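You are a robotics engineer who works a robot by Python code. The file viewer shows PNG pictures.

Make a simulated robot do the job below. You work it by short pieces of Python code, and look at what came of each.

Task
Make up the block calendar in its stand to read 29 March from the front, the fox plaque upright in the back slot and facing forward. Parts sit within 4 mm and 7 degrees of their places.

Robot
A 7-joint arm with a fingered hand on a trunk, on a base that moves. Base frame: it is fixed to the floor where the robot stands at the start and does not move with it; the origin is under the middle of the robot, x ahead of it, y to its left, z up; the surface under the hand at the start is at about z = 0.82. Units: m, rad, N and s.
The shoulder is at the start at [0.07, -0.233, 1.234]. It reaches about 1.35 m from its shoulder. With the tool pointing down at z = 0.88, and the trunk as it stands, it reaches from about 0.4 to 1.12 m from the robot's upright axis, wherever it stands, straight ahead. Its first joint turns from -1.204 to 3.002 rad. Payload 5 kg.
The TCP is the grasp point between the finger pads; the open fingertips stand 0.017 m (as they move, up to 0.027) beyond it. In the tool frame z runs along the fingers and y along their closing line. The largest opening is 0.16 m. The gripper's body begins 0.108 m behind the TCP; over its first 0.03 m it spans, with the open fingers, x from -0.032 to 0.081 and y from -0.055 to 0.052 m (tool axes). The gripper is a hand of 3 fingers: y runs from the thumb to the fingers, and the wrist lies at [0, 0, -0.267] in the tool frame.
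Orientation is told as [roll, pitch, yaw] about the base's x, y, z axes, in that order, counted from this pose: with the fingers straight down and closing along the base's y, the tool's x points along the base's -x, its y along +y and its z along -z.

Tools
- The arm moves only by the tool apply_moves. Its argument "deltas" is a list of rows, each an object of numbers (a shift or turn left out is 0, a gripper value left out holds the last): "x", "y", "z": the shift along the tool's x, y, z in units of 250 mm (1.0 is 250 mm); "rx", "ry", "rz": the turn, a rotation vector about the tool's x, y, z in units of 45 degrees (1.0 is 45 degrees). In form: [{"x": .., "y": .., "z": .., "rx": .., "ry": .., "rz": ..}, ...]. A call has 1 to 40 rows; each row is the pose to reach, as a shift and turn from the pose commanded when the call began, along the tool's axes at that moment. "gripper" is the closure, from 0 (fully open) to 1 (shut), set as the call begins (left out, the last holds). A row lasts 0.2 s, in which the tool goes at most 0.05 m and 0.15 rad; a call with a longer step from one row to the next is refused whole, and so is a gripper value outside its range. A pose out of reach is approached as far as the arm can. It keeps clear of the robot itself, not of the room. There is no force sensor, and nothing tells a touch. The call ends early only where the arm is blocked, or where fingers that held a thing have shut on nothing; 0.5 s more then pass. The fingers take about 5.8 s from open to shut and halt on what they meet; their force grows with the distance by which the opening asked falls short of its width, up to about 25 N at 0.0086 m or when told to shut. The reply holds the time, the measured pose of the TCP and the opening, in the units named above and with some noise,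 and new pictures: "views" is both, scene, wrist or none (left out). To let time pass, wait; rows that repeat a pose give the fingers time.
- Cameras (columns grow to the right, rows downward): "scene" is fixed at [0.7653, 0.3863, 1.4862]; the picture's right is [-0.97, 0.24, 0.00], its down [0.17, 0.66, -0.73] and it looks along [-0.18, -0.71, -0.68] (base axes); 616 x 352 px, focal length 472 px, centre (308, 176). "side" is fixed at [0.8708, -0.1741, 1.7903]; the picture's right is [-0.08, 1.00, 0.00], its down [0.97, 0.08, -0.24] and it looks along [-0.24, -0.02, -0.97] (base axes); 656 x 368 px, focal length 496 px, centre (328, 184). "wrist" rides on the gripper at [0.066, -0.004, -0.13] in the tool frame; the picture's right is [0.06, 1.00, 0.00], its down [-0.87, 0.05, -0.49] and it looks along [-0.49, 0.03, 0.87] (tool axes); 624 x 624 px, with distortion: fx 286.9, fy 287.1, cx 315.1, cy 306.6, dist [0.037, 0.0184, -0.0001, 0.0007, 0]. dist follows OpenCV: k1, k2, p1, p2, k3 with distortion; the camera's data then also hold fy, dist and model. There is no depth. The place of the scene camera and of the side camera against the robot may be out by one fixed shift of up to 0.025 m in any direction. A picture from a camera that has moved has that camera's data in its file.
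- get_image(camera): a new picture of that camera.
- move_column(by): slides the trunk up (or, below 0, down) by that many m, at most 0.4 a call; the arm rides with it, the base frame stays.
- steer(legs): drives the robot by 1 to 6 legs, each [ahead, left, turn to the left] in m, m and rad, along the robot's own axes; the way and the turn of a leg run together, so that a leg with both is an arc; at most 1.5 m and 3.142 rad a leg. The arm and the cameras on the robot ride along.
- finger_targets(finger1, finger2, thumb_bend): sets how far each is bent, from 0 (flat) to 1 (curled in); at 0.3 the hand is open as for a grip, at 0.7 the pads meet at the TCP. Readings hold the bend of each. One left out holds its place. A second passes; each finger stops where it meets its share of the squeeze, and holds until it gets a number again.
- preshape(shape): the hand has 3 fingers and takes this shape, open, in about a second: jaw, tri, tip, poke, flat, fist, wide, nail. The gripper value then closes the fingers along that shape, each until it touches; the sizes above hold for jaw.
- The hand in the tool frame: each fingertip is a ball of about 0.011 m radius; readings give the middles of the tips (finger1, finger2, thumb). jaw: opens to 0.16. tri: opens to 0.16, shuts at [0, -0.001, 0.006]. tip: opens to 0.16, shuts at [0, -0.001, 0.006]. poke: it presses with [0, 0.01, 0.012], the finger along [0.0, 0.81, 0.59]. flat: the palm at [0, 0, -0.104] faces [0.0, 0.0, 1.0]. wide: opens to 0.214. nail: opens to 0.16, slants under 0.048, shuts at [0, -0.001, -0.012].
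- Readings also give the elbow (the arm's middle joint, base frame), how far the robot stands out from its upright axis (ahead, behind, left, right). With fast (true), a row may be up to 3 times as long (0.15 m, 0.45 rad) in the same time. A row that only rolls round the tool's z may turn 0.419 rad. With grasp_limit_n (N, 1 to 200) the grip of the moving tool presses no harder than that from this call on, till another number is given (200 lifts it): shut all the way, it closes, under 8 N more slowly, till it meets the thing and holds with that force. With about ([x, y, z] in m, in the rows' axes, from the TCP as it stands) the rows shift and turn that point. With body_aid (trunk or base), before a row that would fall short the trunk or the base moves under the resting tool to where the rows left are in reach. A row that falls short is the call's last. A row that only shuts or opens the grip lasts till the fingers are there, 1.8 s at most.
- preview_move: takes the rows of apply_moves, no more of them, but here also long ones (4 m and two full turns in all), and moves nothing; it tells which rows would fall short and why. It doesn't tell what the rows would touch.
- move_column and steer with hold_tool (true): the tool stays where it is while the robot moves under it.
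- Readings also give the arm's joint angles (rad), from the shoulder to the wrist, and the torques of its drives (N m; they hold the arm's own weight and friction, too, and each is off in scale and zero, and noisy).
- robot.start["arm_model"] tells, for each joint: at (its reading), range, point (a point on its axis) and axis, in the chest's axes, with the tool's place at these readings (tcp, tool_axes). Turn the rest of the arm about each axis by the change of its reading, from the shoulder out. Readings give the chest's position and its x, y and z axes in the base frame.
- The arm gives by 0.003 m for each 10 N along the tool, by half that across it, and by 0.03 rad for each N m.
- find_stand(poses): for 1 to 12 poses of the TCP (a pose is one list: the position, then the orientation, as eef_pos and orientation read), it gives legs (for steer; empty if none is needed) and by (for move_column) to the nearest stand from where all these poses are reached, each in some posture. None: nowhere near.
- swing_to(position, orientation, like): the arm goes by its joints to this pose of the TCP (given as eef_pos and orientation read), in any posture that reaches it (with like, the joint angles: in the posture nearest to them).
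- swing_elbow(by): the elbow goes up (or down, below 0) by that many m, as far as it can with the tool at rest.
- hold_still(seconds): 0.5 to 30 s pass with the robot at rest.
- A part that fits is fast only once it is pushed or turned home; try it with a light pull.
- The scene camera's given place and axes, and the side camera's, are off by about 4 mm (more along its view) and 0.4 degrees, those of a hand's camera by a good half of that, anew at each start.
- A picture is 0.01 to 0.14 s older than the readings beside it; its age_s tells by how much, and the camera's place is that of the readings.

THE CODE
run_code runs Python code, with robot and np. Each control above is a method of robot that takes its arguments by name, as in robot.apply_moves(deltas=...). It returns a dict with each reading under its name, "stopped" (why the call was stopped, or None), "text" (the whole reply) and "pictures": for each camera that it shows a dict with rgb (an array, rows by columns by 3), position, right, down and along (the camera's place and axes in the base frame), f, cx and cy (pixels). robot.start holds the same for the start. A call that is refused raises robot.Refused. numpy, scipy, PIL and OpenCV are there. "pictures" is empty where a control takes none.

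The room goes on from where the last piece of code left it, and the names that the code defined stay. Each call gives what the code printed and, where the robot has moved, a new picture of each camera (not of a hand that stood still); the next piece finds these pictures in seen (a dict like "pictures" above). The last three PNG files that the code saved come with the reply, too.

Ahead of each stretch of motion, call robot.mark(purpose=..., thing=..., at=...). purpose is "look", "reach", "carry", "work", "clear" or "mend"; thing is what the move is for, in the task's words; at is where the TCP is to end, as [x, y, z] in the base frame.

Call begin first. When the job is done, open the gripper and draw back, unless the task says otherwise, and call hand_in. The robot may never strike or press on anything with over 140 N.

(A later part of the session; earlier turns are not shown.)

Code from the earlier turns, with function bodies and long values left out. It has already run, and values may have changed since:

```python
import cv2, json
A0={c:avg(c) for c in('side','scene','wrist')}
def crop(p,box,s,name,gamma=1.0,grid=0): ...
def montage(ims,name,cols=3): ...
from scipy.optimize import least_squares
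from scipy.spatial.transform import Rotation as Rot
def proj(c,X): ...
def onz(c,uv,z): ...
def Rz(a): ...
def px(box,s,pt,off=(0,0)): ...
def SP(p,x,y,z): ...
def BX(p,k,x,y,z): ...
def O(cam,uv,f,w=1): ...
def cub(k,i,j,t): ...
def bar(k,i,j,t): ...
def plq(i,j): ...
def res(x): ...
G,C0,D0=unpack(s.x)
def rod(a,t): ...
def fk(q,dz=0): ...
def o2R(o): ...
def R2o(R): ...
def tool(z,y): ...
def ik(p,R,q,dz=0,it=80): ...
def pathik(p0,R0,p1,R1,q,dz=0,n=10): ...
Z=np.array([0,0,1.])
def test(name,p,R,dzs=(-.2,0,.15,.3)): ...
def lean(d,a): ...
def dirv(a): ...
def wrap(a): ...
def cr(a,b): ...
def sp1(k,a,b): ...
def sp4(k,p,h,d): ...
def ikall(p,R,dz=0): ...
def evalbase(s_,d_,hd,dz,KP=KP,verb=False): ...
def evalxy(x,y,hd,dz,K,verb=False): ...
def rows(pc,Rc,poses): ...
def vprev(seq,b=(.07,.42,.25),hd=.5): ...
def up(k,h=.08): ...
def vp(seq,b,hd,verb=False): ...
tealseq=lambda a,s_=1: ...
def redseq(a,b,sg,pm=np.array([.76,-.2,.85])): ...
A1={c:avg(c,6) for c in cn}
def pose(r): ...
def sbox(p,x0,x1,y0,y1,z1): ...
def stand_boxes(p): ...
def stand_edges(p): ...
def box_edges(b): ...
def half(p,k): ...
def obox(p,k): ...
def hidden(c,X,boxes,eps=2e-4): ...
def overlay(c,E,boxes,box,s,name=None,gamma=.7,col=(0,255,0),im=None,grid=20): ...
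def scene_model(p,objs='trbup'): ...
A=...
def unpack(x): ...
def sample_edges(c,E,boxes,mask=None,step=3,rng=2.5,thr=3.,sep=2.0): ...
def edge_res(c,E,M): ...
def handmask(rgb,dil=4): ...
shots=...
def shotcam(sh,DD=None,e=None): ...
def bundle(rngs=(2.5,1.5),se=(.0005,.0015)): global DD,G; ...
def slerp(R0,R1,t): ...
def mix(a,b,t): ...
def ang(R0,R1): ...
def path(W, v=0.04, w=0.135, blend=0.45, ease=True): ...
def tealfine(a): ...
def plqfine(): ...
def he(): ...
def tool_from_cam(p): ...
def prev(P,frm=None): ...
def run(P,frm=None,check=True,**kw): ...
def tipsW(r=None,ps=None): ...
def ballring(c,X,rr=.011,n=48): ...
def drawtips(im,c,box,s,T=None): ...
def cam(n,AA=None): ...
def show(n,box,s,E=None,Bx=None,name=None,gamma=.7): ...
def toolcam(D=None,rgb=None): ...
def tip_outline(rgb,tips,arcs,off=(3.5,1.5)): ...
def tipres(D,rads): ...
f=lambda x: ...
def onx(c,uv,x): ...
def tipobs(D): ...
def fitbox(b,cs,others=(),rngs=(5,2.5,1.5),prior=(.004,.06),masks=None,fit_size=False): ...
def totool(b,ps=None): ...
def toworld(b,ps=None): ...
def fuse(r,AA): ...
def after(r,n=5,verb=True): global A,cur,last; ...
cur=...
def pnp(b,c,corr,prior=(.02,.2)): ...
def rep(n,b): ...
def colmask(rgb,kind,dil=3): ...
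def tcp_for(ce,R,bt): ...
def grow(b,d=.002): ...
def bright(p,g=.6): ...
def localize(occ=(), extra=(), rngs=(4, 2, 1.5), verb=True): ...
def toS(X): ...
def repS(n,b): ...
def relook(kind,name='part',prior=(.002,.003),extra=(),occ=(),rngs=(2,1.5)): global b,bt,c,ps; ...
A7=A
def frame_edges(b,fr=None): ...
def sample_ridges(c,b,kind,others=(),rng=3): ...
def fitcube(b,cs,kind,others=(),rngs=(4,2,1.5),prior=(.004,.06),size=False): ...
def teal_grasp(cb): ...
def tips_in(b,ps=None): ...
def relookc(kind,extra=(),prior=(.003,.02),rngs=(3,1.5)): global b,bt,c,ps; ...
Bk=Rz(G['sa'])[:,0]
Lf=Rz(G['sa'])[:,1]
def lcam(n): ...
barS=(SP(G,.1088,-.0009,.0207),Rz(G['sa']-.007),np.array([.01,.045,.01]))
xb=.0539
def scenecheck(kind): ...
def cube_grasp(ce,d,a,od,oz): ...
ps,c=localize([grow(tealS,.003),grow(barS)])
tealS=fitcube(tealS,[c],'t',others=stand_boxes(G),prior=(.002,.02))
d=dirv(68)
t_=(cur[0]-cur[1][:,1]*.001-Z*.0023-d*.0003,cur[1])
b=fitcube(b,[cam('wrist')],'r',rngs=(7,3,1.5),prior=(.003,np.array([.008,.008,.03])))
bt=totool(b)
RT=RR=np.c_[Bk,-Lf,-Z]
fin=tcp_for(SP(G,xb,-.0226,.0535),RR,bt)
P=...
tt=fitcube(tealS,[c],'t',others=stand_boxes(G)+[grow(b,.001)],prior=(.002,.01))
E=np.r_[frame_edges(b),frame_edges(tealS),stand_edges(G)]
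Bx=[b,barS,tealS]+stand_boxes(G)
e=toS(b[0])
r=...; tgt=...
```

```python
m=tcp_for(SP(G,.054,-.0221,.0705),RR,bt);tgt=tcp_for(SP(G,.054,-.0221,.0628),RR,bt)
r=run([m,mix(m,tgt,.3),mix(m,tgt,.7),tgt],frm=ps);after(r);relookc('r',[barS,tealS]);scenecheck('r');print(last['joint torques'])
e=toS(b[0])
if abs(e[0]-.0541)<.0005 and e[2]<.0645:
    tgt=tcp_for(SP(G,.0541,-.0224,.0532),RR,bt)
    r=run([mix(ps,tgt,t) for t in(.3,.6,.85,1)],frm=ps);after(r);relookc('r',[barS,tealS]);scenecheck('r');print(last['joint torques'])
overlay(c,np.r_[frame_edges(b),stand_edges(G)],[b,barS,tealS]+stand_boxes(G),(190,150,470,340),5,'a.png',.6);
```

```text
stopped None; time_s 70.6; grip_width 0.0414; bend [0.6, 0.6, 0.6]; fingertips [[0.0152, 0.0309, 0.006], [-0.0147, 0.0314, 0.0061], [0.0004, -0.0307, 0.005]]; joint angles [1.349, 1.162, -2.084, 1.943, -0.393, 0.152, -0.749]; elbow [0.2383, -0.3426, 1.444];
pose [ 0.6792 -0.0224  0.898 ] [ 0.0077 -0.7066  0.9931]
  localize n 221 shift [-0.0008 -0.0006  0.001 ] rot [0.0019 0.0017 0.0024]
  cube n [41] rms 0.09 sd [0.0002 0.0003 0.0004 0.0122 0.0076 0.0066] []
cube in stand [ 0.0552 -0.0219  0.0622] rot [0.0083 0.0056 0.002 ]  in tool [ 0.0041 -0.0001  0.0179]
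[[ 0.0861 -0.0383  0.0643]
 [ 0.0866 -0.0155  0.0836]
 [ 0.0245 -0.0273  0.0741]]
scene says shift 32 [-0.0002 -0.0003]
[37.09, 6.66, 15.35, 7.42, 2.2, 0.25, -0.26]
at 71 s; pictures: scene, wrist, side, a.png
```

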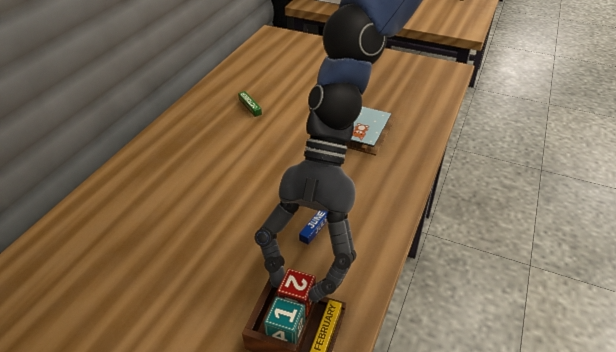

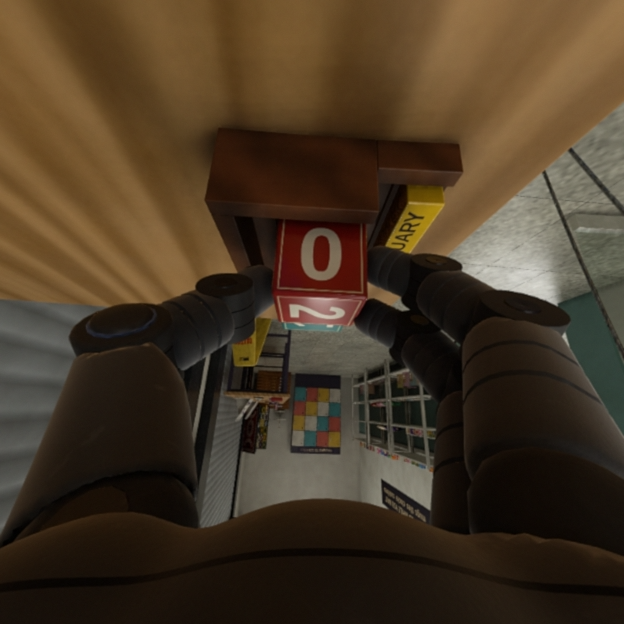

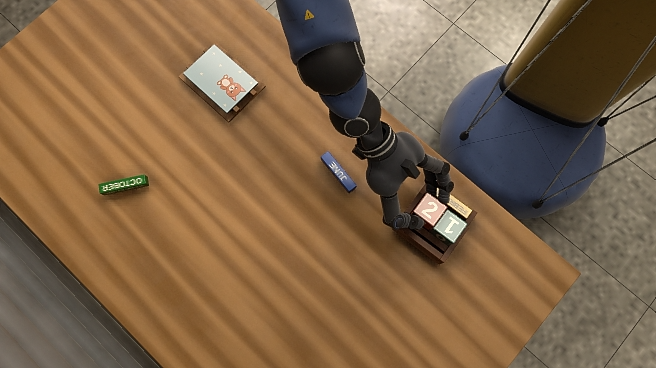

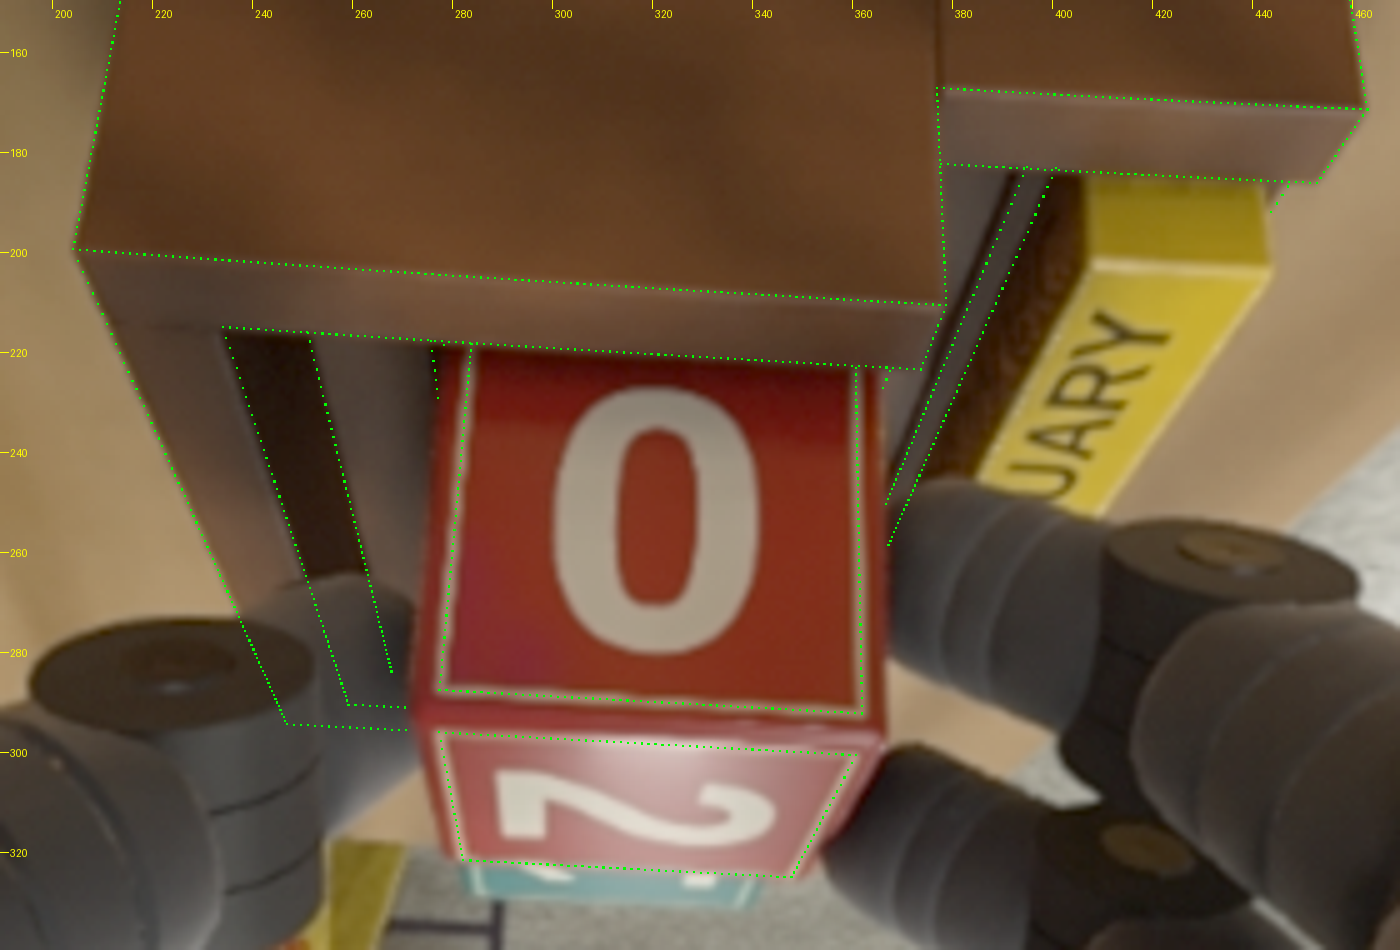

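```python
Rh=slerp(b[1],RR,.5)
P=[tcp_for(SP(G,x,-.0224,z),Rh,bt) for x,z in((.0547,.0603),(.0538,.0593),(.0538,.057),(.0539,.0545),(.054,.0532))]
r=run(P,frm=ps);after(r);relookc('r',[barS,tealS]);scenecheck('r');print(last['joint torques'])
overlay(c,np.r_[frame_edges(b),frame_edges(tealS),stand_edges(G)],[b,barS,tealS]+stand_boxes(G),(190,150,470,350),5,'a.png',.6);
```

```text
stopped None; time_s 71.8; grip_width 0.0414; bend [0.6, 0.6, 0.6]; fingertips [[0.0152, 0.0309, 0.006], [-0.0147, 0.0314, 0.0061], [0.0004, -0.0307, 0.005]]; joint angles [1.339, 1.152, -2.084, 1.932, -0.387, 0.145, -0.754]; elbow [0.2425, -0.3422, 1.4366];
pose [ 0.6803 -0.0227  0.8896] [ 0.0039 -0.6998  0.9955]
  localize n 213 shift [-0.001  -0.0006  0.0007] rot [0.0022 0.0021 0.0038]
  cube n [39] rms 0.08 sd [0.0002 0.0003 0.0004 0.0133 0.0082 0.0068] []
cube in stand [ 0.0542 -0.0217  0.0536] rot [0.0018 0.0034 0.0018]  in tool [ 0.004  -0.0001  0.0179]
[[ 0.0852 -0.0381  0.0557]
 [ 0.0856 -0.0152  0.0748]
 [ 0.0235 -0.0271  0.0655]]
scene says shift 37 [-0.0003  0.0001]
[36.72, 8.12, 12.94, 7.59, 1.64, -0.23, -0.2]
at 72 s; pictures: scene, wrist, side, a.png
```

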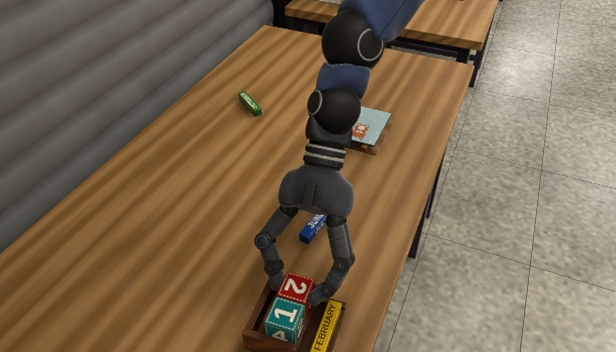

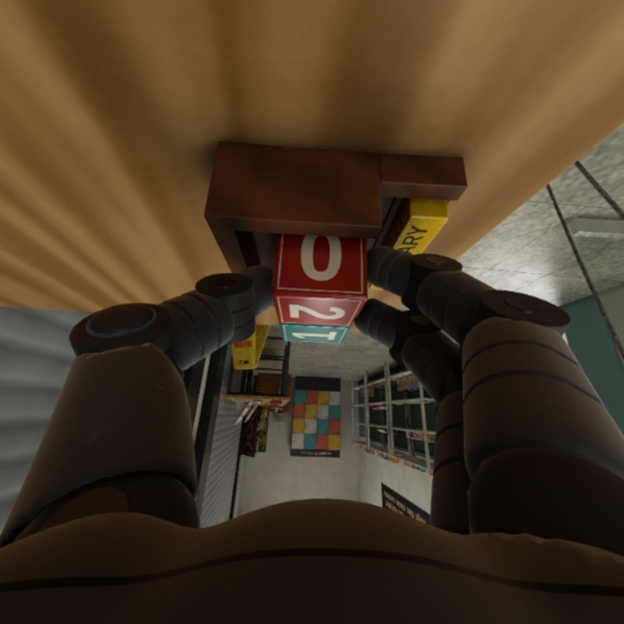

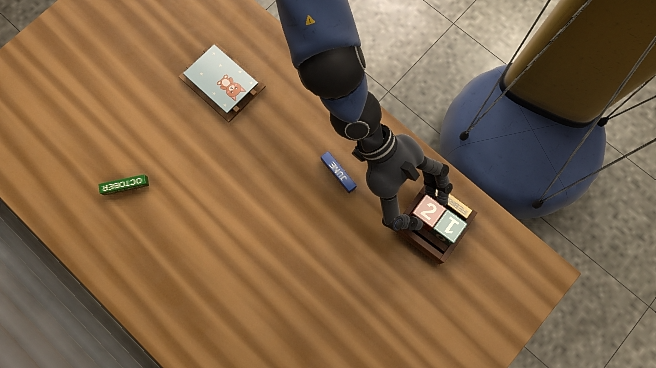

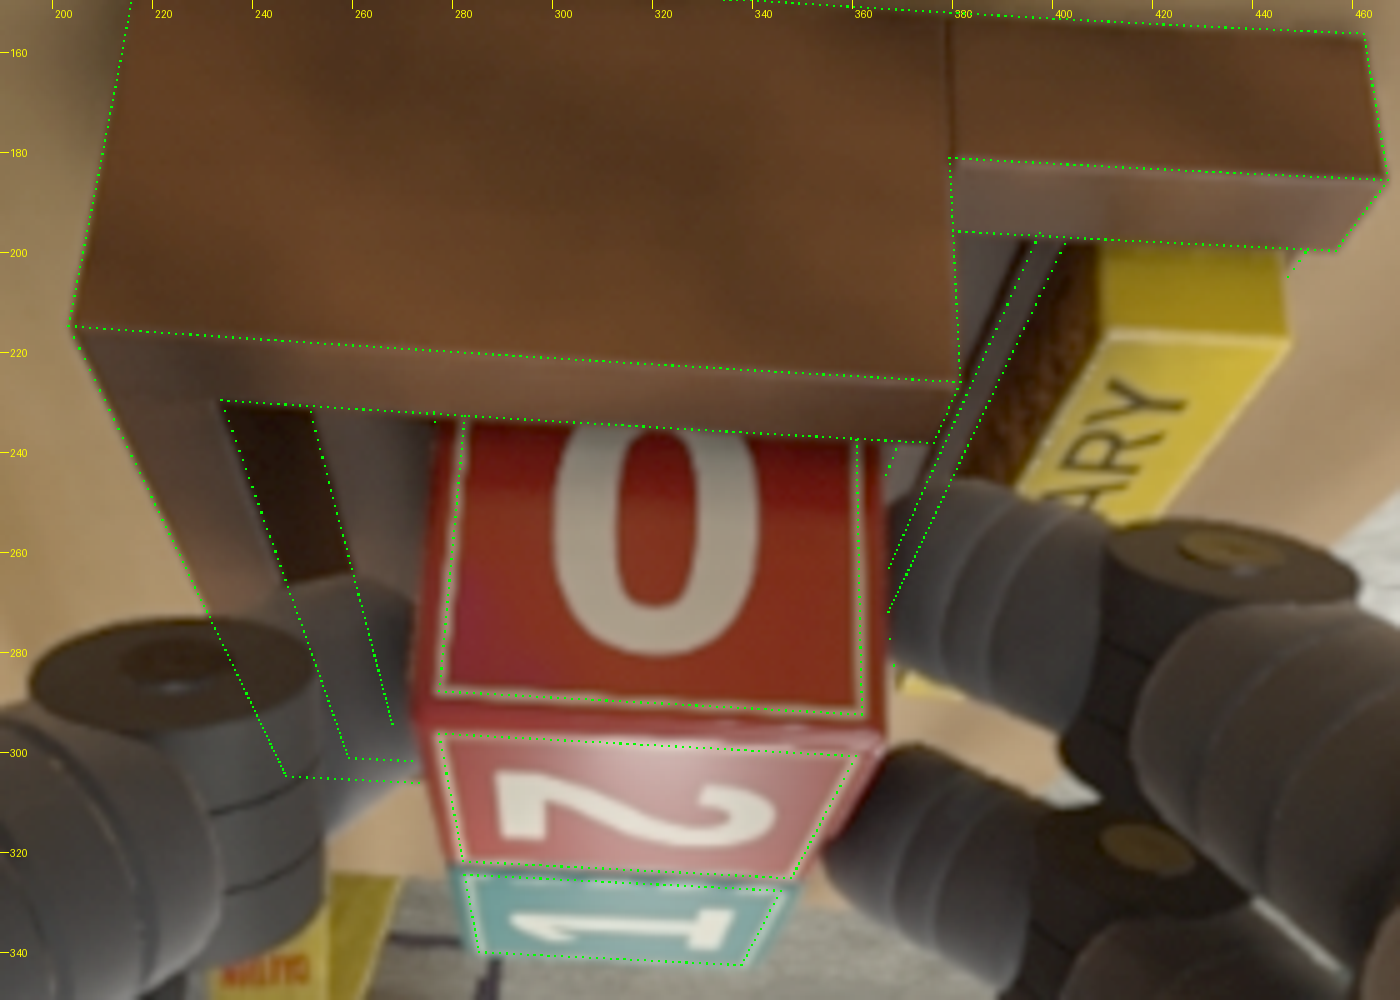

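```python
redS=b
robot.mark(purpose='clear',thing='red day cube (6 turned to 9)',at=(ps[0]+Z*.04-Lf*.012).round(3).tolist())
r=run([ps,ps,up(ps,.001)]+[(ps[0]+Z*h-Lf*h*.3,ps[1]) for h in(.004,.015,.03,.04)],frm=ps,gripper=.6);after(r)
ps,c=localize([grow(tealS),grow(redS),grow(barS)]);redS=fitcube(redS,[c],'r',others=stand_boxes(G),prior=(.002,.02));print('red',toS(redS[0]),Rot.from_matrix(redS[1]@RR.T).as_rotvec())
assert np.abs(toS(redS[0])-[.0539,-.022,.0535]).max()<.002
plq=obox(G,'p');Rp_=tool(-Z,plq[1][:,1]);gp=(plq[0]+plq[1][:,0]*.042+Z*.0062,Rp_);pg=up(gp,.045)
robot.mark(purpose='reach',thing='fox plaque',at=gp[0].round(3).tolist())
P=path([cur,(cur[0]+[-.04,-.06,.012],slerp(cur[1],Rp_,.15)),(pg[0]+[.02,.03,.035],slerp(cur[1],Rp_,.97)),pg],v=.042)
r=run(P,gripper=.31);after(r);print(pg[0],R2o(pg[1]))
show('wrist',(150,20,490,360),4,box_edges(plq),[plq],'a.png');
montage([crop(A['scene'],(240,260,350,352),8,None,.7),crop(A7['wrist'],(410,0,520,30),8,None,.7)],'b.png',2)
```

```text
stopped None; time_s 75.0; grip_width 0.0637; bend [0.54, 0.54, 0.54]; fingertips [[0.0153, 0.0417, 0.0065], [-0.0156, 0.0415, 0.0058], [0.0006, -0.0441, 0.0051]]; joint angles [1.384, 1.206, -2.056, 1.981, -0.454, 0.157, -0.74]; elbow [0.2177, -0.3448, 1.4554];
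pose [ 0.6738 -0.032   0.9288] [ 0.0044 -0.6995  0.9945]
  localize n 252 shift [-0.0013 -0.0001  0.0009] rot [ 0.0018 -0.0007  0.0009]
  cube n [38] rms 0.1 sd [0.0002 0.0003 0.0003 0.0072 0.0054 0.0058] []
red [ 0.0544 -0.0217  0.0533] [-0.0017  0.0036  0.0001]
stopped None; time_s 78.1; grip_width 0.1078; bend [0.43, 0.43, 0.43]; fingertips [[0.0154, 0.0643, 0.0062], [-0.0149, 0.0658, 0.0061], [0.0005, -0.0668, 0.0051]]; joint angles [1.573, 1.426, -2.149, 1.693, -0.997, -0.073, -1.058]; elbow [0.1013, -0.3362, 1.4912];
pose [ 0.4497 -0.4142  0.8904] [0.0006 0.0004 0.9098]
[ 0.4521 -0.4124  0.8896] [0.     0.     0.9074]
at 78 s; pictures: scene, wrist, side, a.png, b.png
```

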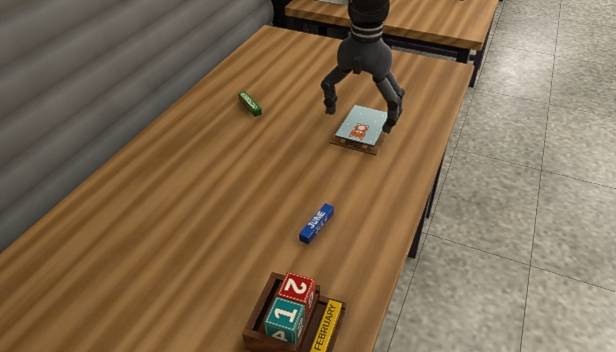

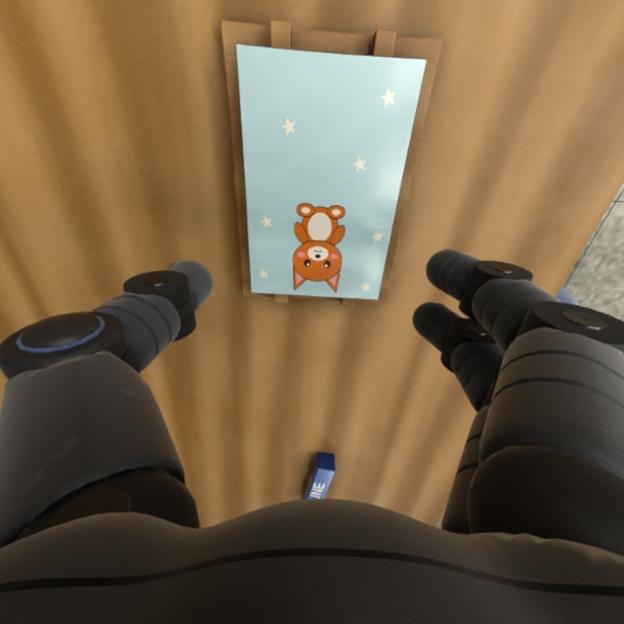

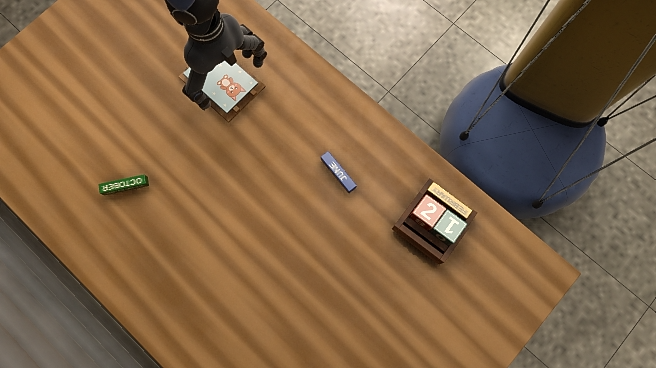

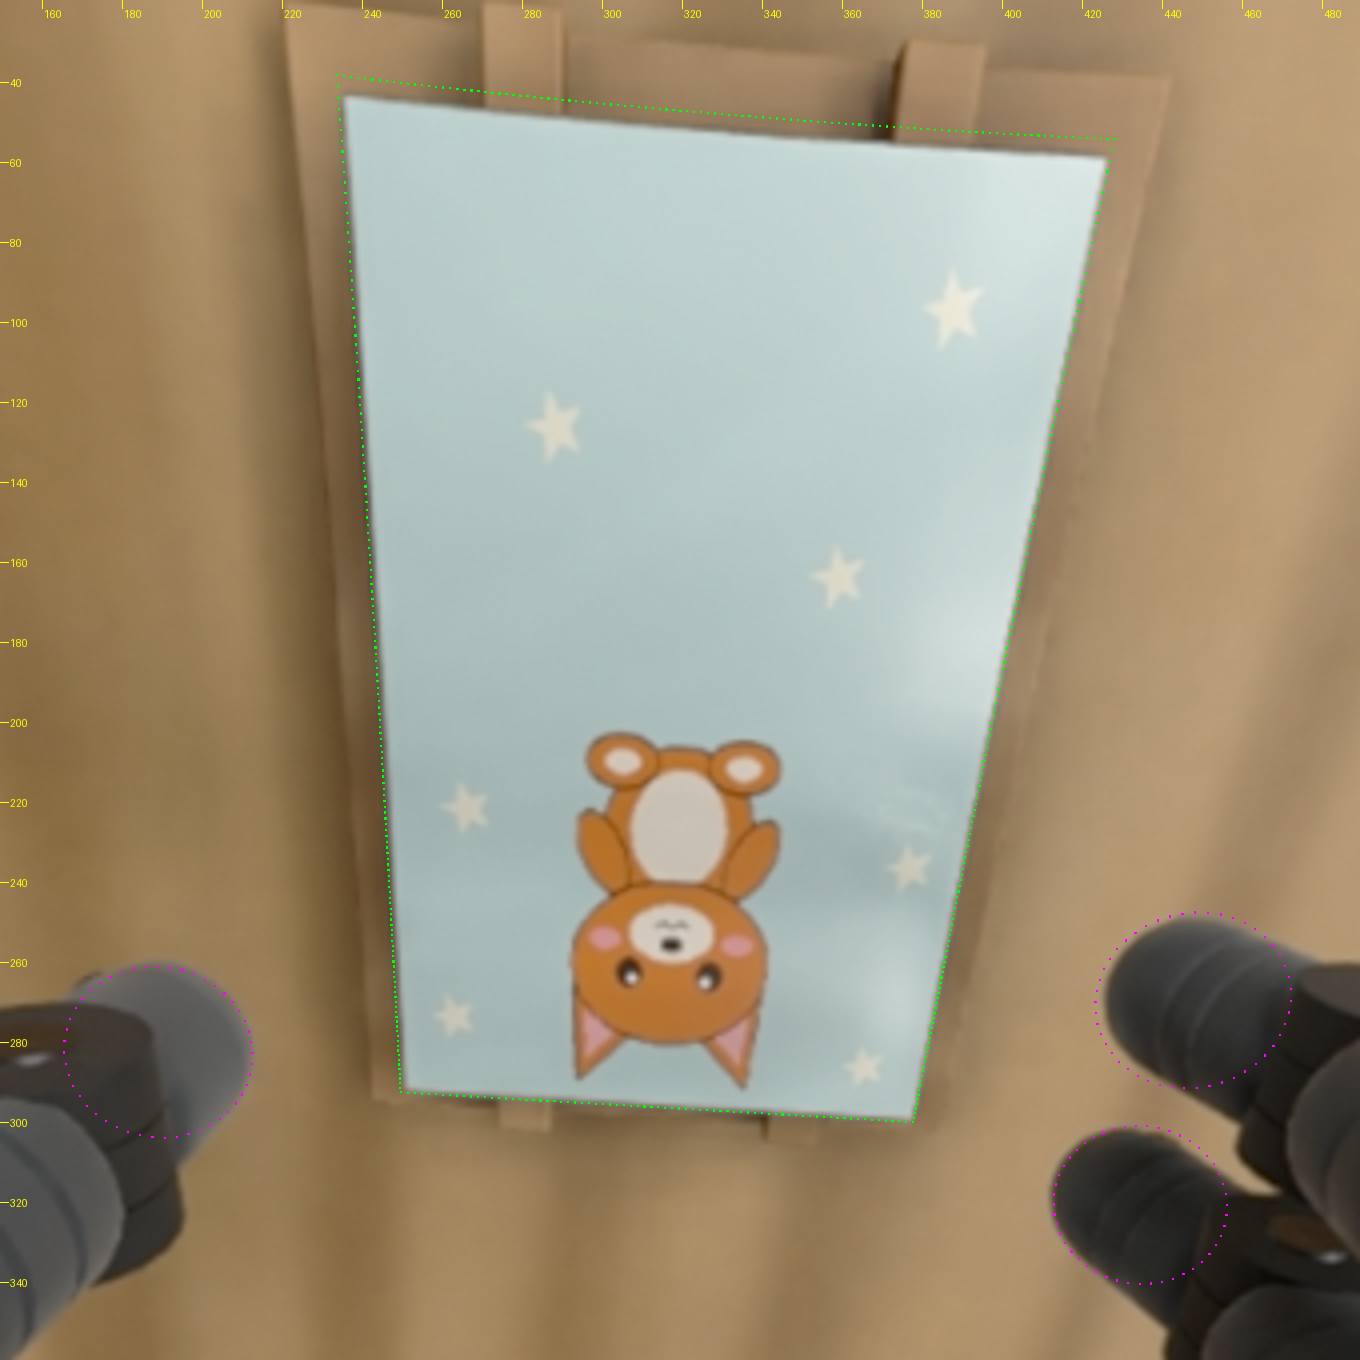

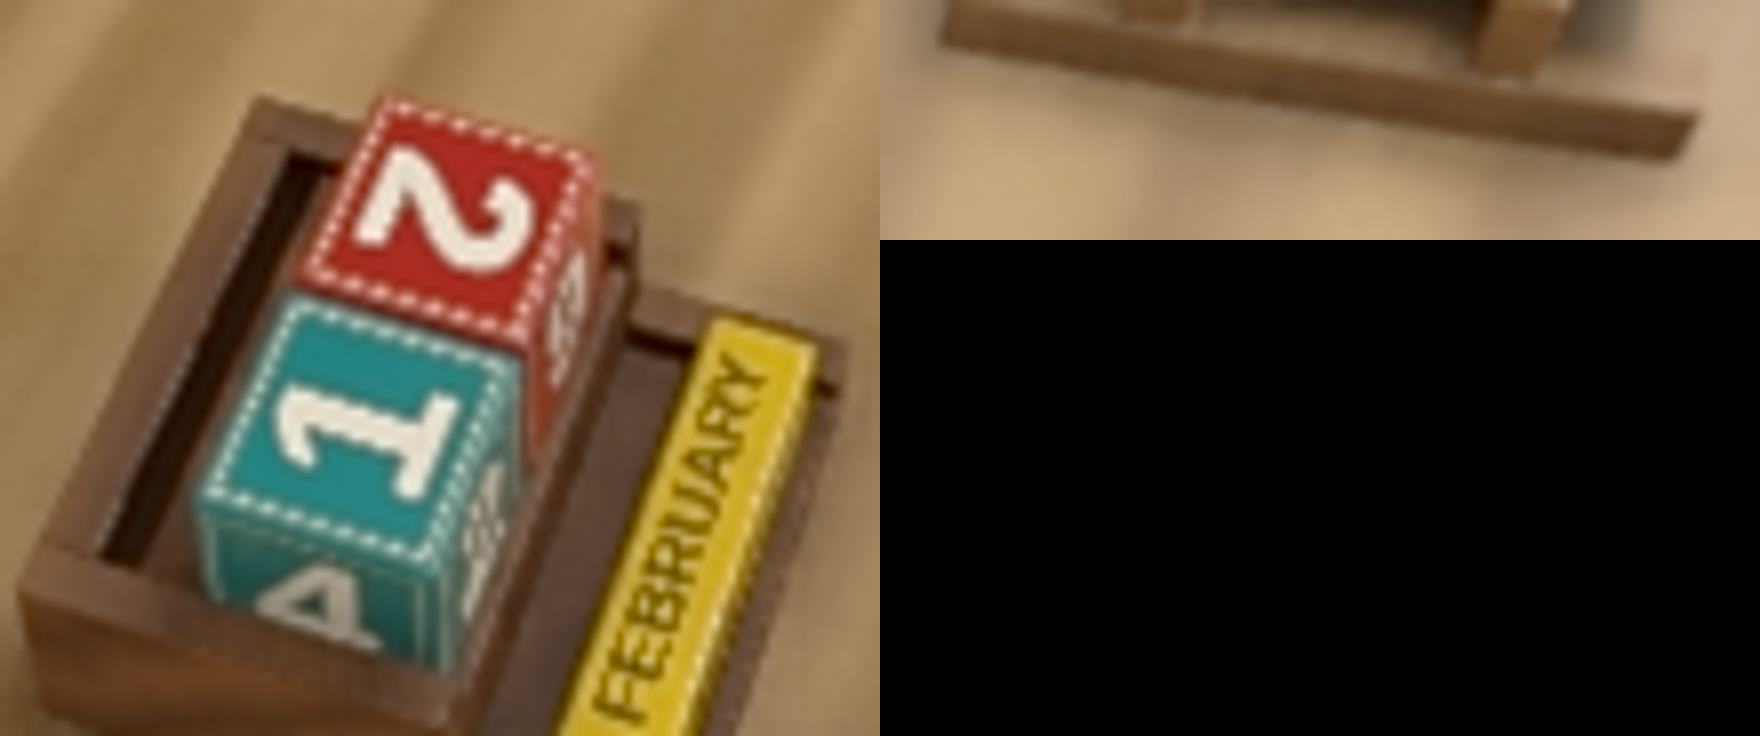

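```python
A9=A;cur9=cur
TE=np.array([[[-1,-1,1],[1,-1,1]],[[-1,1,1],[1,1,1]],[[-1,-1,1],[-1,1,1]],[[1,-1,1],[1,1,1]]],float)
def top_edges(b): return (TE*b[2])@b[1].T+b[0]
def plmask(rgb,dil=5):
    h=cv2.cvtColor(rgb,cv2.COLOR_RGB2HSV).astype(int);m=((h[...,0]>35)&(h[...,0]<100)&(h[...,2]>85)).astype(np.uint8)
    m=cv2.morphologyEx(m,cv2.MORPH_OPEN,np.ones((5,5),np.uint8));return ~(cv2.dilate(m,np.ones((2*dil+1,2*dil+1),np.uint8))>0)
def fitplq(b,cs,others=(),rngs=(7,3,1.5),prior=(.004,.03),sz=(1e-5,1e-5),masks=None,verb=True):
    ce,R,hh=b
    for rng in rngs:
        Ms=[sample_edges(c,top_edges((ce,R,hh)),list(others),None if masks is None else masks[i],rng=rng,thr=8) for i,c in enumerate(cs)]
        def bx(x): return (ce+x[:3],Rot.from_rotvec(x[3:6]).as_matrix()@R,hh+np.r_[x[6:8],0])
        def f(x):
            b2=bx(x);E=top_edges(b2)
            return np.concatenate([edge_res(c,E,M)/.4 for c,M in zip(cs,Ms) if M is not None]+[(b2[0]-b[0])/prior[0],Rot.from_matrix(b2[1]@b[1].T).as_rotvec()/prior[1],(b2[2]-b[2])[:2]/sz])
        s=least_squares(f,np.zeros(8),x_scale=.002,loss='soft_l1');ce,R,hh=bx(s.x)
    if verb: print('  plq n',[0 if M is None else len(M) for M in Ms],'rms',(np.sqrt(np.mean(s.fun**2))*.4).round(2),'sd',np.sqrt(np.diag(np.linalg.inv(s.jac.T@s.jac))))
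    return ce,R,hh
p0=(plq[0],plq[1],np.array([.065,.045,.002]))
b=fitplq(p0,[cam('wrist')],prior=(.004,np.array([.003,.003,.03])),sz=(.002,1e-5));rep('plq',b);plq9=b
b2=fitplq(p0,[cam('wrist'),cam('side',A1),cam('scene',A1)],prior=(.004,np.array([.003,.003,.03])),sz=(.002,.002));rep('plq',b2)
c7=shotcam(shots[7]);cw=cam('wrist');cs_=cam('side',A0);cc_=cam('scene',A0)
ob=[(c7,(410+(942-880)/8,43/8),(1,-1,0)),(c7,(410+(1675-880)/8,163/8),(1,1,0)),(c7,(410+(1703-880)/8,112/8),(1,1,1)),(cw,(150+283/4,20.5),(-1,-1,1)),(cw,(150+1172/4,20+78/4),(-1,1,1)),(cw,(150+374/4,20+1100/4),(1,-1,1)),(cc_,(322+(1340-800)/10,90+65.7),(1,1,0)),(cs_,(172+452/8,33+718/8),(1,-1,0))]
def f(x): return np.concatenate([proj(c,np.r_[x[:2],x[2]]+Rz(x[3])@(np.array(k)*x[4:7]))[0]-uv for c,uv,k in ob]+[[(x[2]-G['zt'])/.002]])
s=least_squares(f,[*plq[0][:2],G['zt'],.907,.075,.055,.005],x_scale=.002);print('base plate',s.x,s.fun.round(1))
print(onz(cw,(150+483/4,21),.836),onz(cw,(150+563/4,22),.836),onz(cw,(150+907/4,30),.836),onz(cw,(150+987/4,31),.836))
overlay(cam('scene',A0),box_edges(b2),[b2],(322,122,392,162),22,'a.png',.7);
```

```text
plq n [100] rms 0.11 sd [0.0001 0.0001 0.0001 0.0024 0.0023 0.0007 0.0001 0.    ]
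plq tool [ 0.0385 -0.0005  0.052 ] world [ 0.4264 -0.445   0.8384] [-0.0005  0.0005  0.9082] size [0.129 0.09  0.004]
  plq n [100, 60, 42] rms 0.21 sd [0.     0.0001 0.0002 0.0027 0.0026 0.0007 0.0001 0.0001]
plq tool [ 0.0385 -0.0005  0.0518] world [ 0.4264 -0.4449  0.8386] [-0.0009  0.0061  0.9082] size [0.1289 0.0899 0.004 ]
base plate [ 0.4264 -0.4452  0.8212  0.9062  0.0744  0.0545  0.0051] [ 0.2  0.5  0.5 -0.   0.5  0.   0.4 -0.1 -0.4 -0.  -0.9 -0.2 -0.2  0.1  0.3 -0.2  0.3]
[ 0.4039 -0.5214  0.836 ] [ 0.3964 -0.516   0.836 ] [ 0.3649 -0.491   0.836 ] [ 0.3575 -0.4853  0.836 ]
at 78 s; pictures: a.png
```

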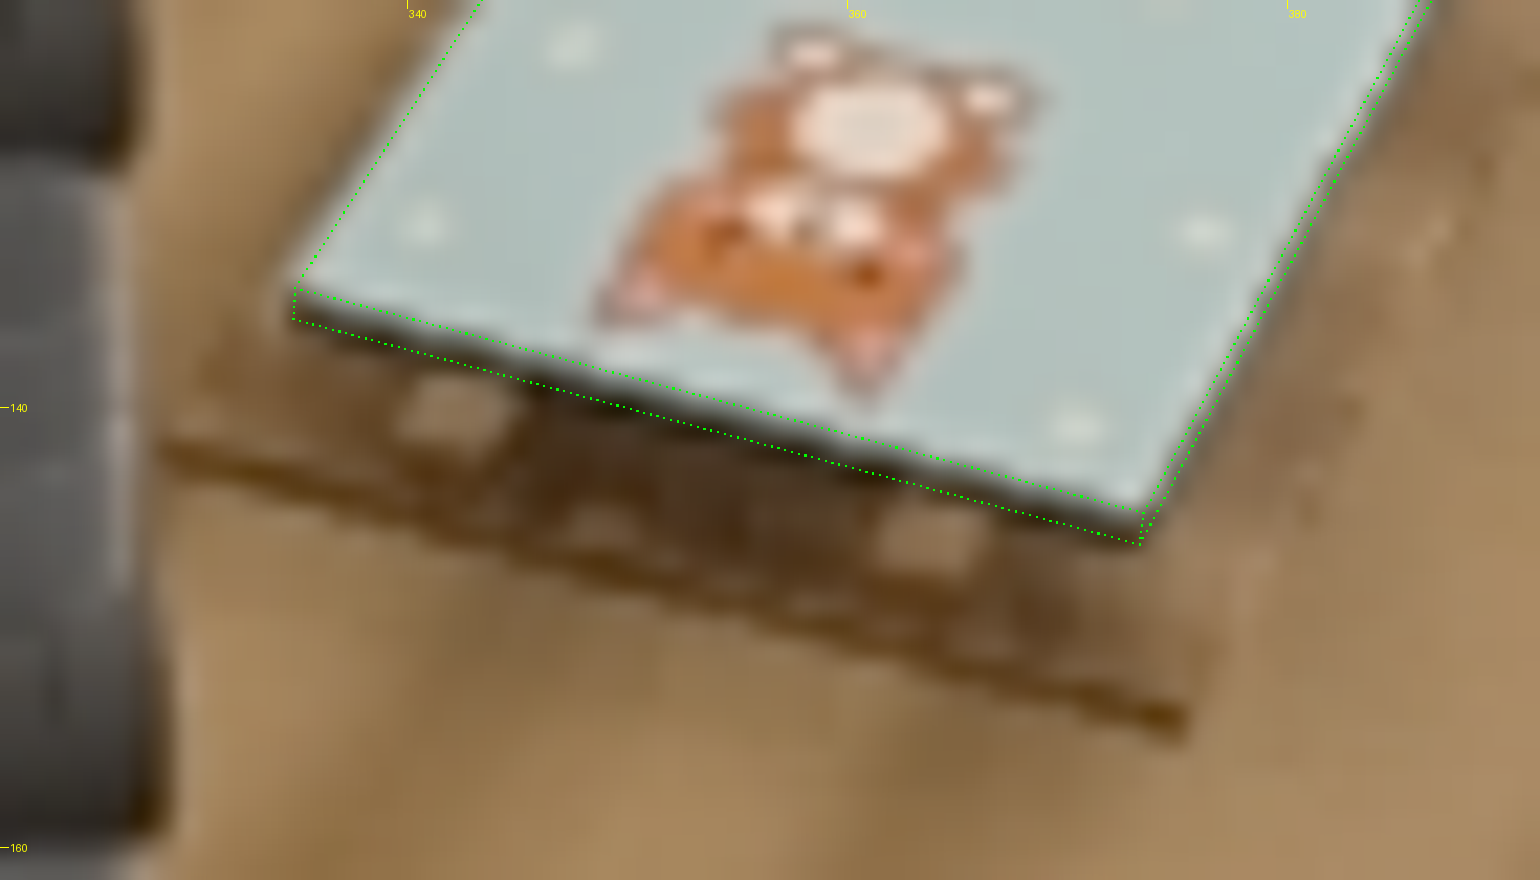

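```python
plq=(plq9[0],Rz(.9082),plq9[2]);Rp_=tool(-Z,plq[1][:,1]);gp=(plq[0]+plq[1][:,0]*.0415+plq[1][:,1]*.0005+Z*.0068,Rp_)
r=run(path([cur,gp],v=.02));after(r);print(gp[0],R2o(gp[1]))
b=fitplq(plq,[cam('wrist')],prior=(.003,.004),masks=[plmask(A['wrist']['rgb'],8)]);rep('plq',b);print(tips_in(b))
show('wrist',(150,0,490,360),4,box_edges(b),[b],'a.png');
```

```text
stopped None; time_s 79.7; grip_width 0.1078; bend [0.43, 0.43, 0.43]; fingertips [[0.0154, 0.0643, 0.0062], [-0.0149, 0.0658, 0.0061], [0.0005, -0.0668, 0.0051]]; joint angles [1.487, 1.374, -2.161, 1.648, -0.902, -0.072, -1.047]; elbow [0.1286, -0.3459, 1.4772];
pose [ 0.454  -0.4097  0.8458] [0.0002 0.0012 0.9095]
[ 0.4515 -0.4119  0.8452] [0.     0.     0.9082]
  plq n [73] rms 0.11 sd [0.0001 0.0001 0.0001 0.0023 0.0025 0.0007 0.     0.    ]
plq tool [ 0.044  -0.0002  0.0075] world [ 0.4271 -0.4446  0.8383] [0.0014 0.0004 0.9086] size [0.129 0.09  0.004]
[[ 0.0286  0.0645  0.0012]
 [ 0.0589  0.0661  0.0013]
 [ 0.0436 -0.0665  0.0024]]
at 80 s; pictures: scene, wrist, side, a.png
```

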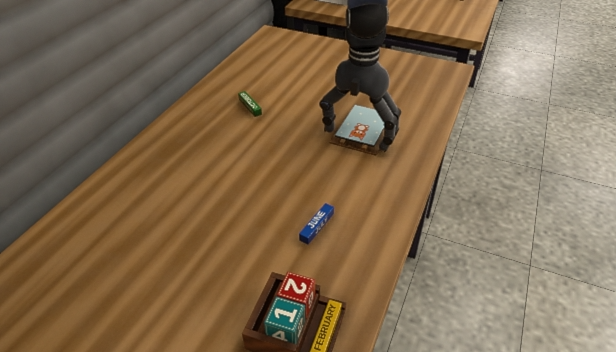

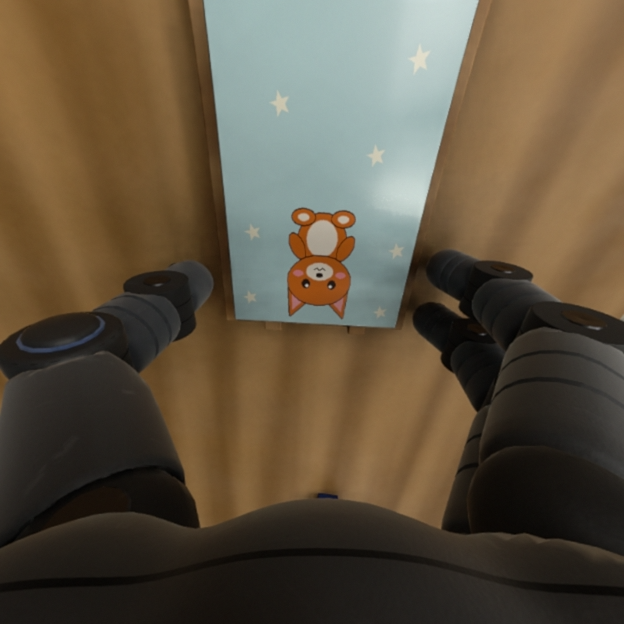

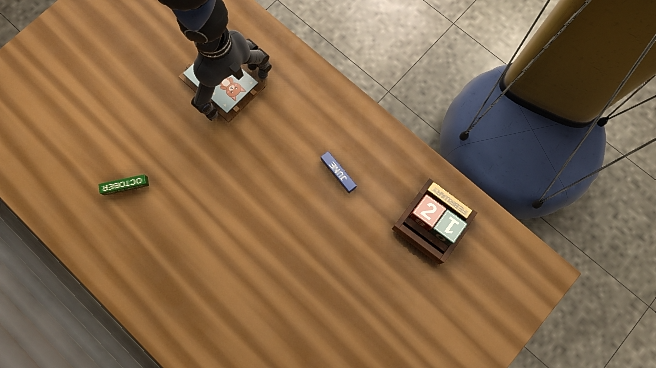

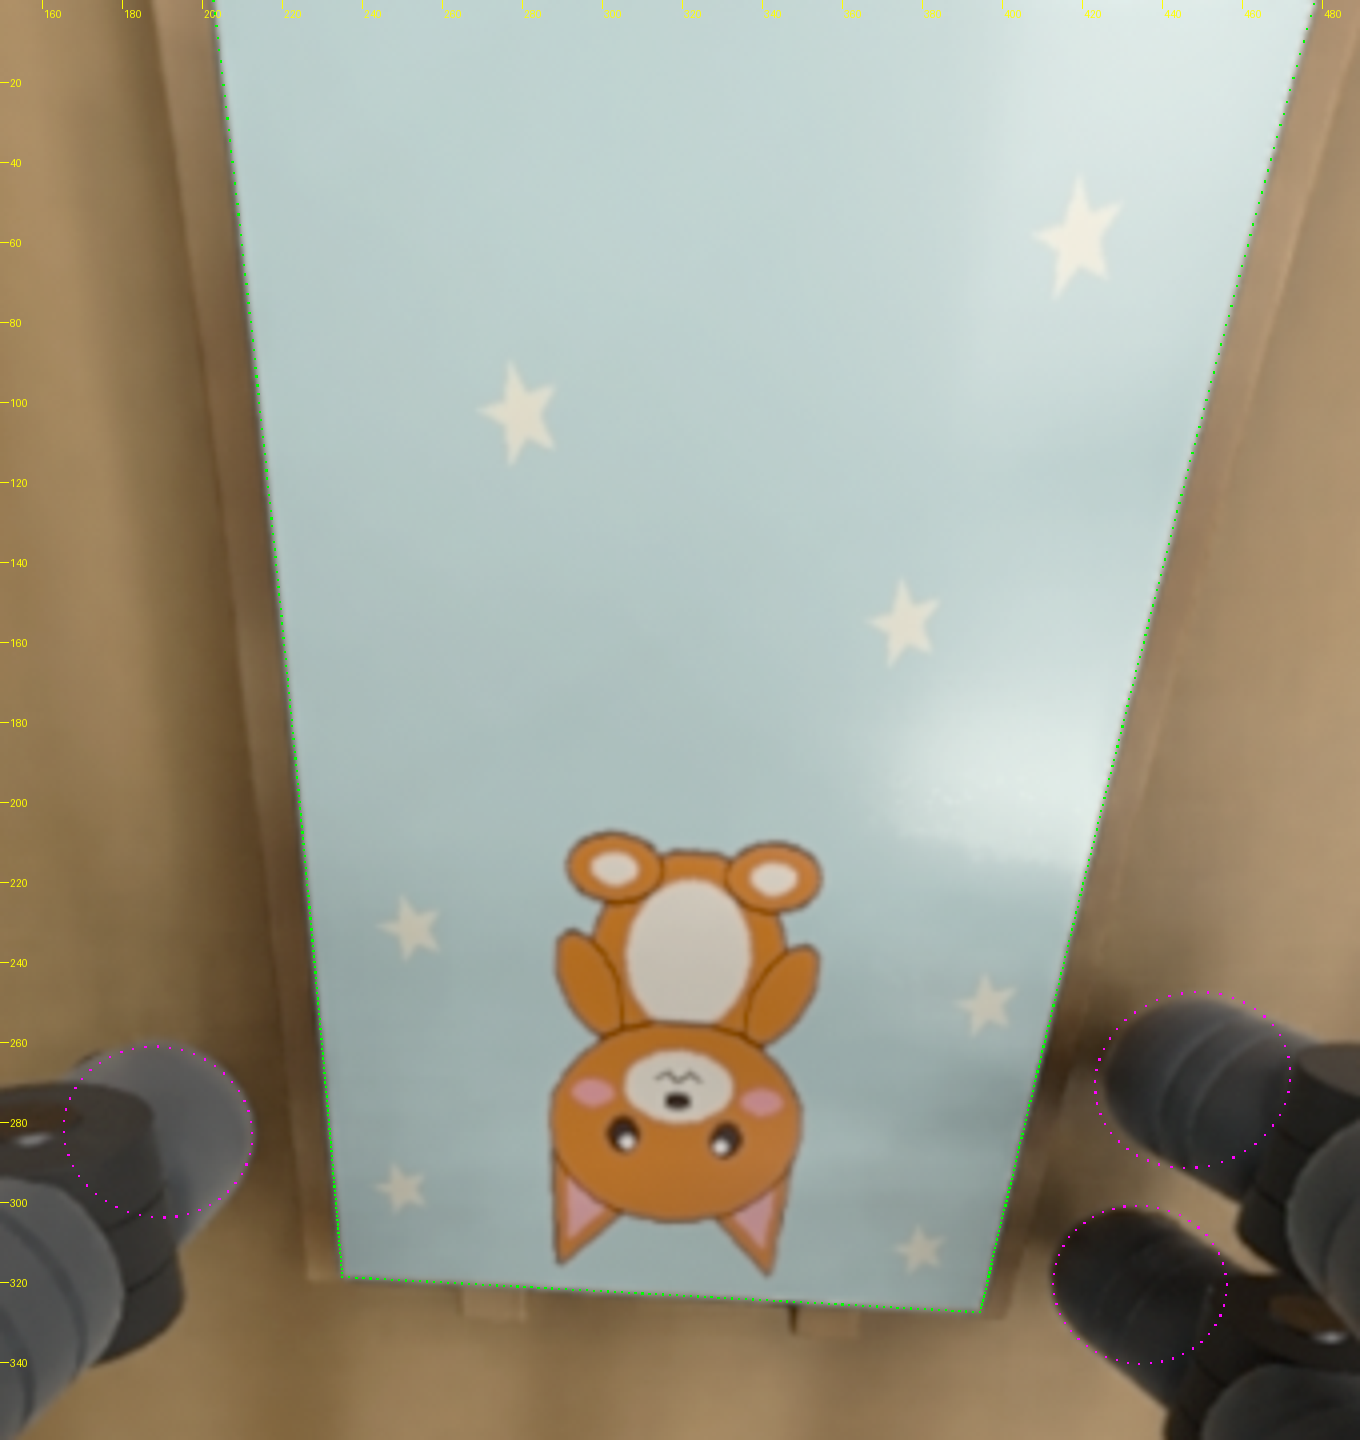

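```python
t_=(cur[0]-plq[1][:,0]*.002-Z*.0013,cur[1])
r=run([t_]*4,gripper=1.0,grasp_limit_n=11,check=False);after(r);print(last['joint torques'])
b=fitplq(b,[cam('wrist')],prior=(.003,.02),masks=[plmask(A['wrist']['rgb'],8)]);rep('plq',b);print(tips_in(b));bt=totool(b)
show('wrist',(150,100,490,360),4,box_edges(b),[b],'a.png');
RP=np.c_[Z,Lf,-Bk];print(np.linalg.det(RP))
xs=.0146;hl=b[2][0]
fin=tcp_for(SP(G,xs,0,.011+hl),RP,bt);hov=tcp_for(SP(G,xs-.006,0,.062+hl),RP,bt)
W=[cur,up(cur,.07),(cur[0]*.5+hov[0]*.5+Z*.075,slerp(cur[1],hov[1],.55)),(hov[0]+Z*.04+Bk*.008-Lf*.01,slerp(cur[1],hov[1],.99)),hov]
P=path(W,v=.036,w=.115)
print(len(P));print(np.array([np.r_[toS(p[0]),toS(box_edges(toworld(bt,p)).reshape(-1,3))[:,2].min(),toS(p[0]+p[1]@[.085,0,-.13])] for p in P]));print(prev(P+[mix(hov,fin,.5),fin,(fin[0]-Bk*.08+Z*.04,fin[1])]))
```

```text
stopped None; time_s 81.0; grip_width 0.0885; bend [0.49, 0.49, 0.47]; fingertips [[0.0151, 0.0523, 0.0067], [-0.0152, 0.0532, 0.0055], [0.0004, -0.0576, 0.0051]]; joint angles [1.485, 1.374, -2.161, 1.644, -0.901, -0.07, -1.052]; elbow [0.1265, -0.3404, 1.4767];
pose [ 0.4527 -0.4114  0.8444] [0.0018 0.0021 0.9099]
[31.45, 2.7, 13.98, 1.72, 0.64, -0.75, -0.14]
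  plq n [83] rms 0.18 sd [0.0001 0.     0.0001 0.0023 0.003  0.0007 0.     0.    ]
plq tool [ 0.0416 -0.0024  0.0067] world [ 0.429  -0.4458  0.8378] [0.0005 0.0013 0.9041] size [0.129 0.09  0.004]
[[ 0.0262  0.0548  0.    ]
 [ 0.0565  0.0559  0.0012]
 [ 0.0416 -0.055   0.0015]]
1.0000000000000002
22
[[ 0.032  -0.4791  0.04    0.0313  0.0388 -0.5636  0.1702]
 [ 0.0319 -0.4779  0.0722  0.0631  0.0395 -0.5627  0.202 ]
 [ 0.0312 -0.4577  0.098   0.0806  0.0507 -0.5486  0.2224]
 [ 0.0304 -0.4334  0.1085  0.0809  0.0642 -0.5303  0.2252]
 [ 0.0296 -0.4092  0.1163  0.0787  0.0774 -0.5105  0.2238]
 [ 0.0287 -0.3849  0.124   0.0766  0.0902 -0.4893  0.2213]
 [ 0.0279 -0.3606  0.1318  0.0748  0.1024 -0.4665  0.2176]
 [ 0.027  -0.3362  0.1395  0.0735  0.1138 -0.4421  0.213 ]
 [ 0.0261 -0.3116  0.1471  0.0725  0.1241 -0.4158  0.2075]
 [ 0.025  -0.2864  0.1543  0.0719  0.1333 -0.3875  0.201 ]
 [ 0.0238 -0.2608  0.1612  0.0717  0.1411 -0.3572  0.1938]
 [ 0.0225 -0.2345  0.1676  0.0721  0.1475 -0.3248  0.1859]
 [ 0.021  -0.2076  0.1738  0.073   0.1523 -0.2905  0.1776]
 [ 0.0193 -0.1802  0.1795  0.0745  0.1554 -0.2544  0.1691]
 [ 0.0175 -0.152   0.1847  0.0767  0.1567 -0.2163  0.1604]
 [ 0.0155 -0.1231  0.1895  0.0795  0.1563 -0.1766  0.1517]
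 [ 0.0134 -0.094   0.1942  0.0833  0.1542 -0.1358  0.1436]
 [ 0.0113 -0.0649  0.1989  0.0882  0.1504 -0.0942  0.1363]
 [ 0.0093 -0.0358  0.2035  0.0943  0.1451 -0.0521  0.1299]
 [ 0.0092 -0.0078  0.1987  0.0918  0.1406 -0.0117  0.116 ]
 [ 0.0131 -0.      0.1787  0.0724  0.1435 -0.0014  0.0942]
 [ 0.0153  0.0026  0.1681  0.062   0.1453  0.0019  0.0832]]
every row is in reach
at 81 s; pictures: scene, wrist, side, a.png
```

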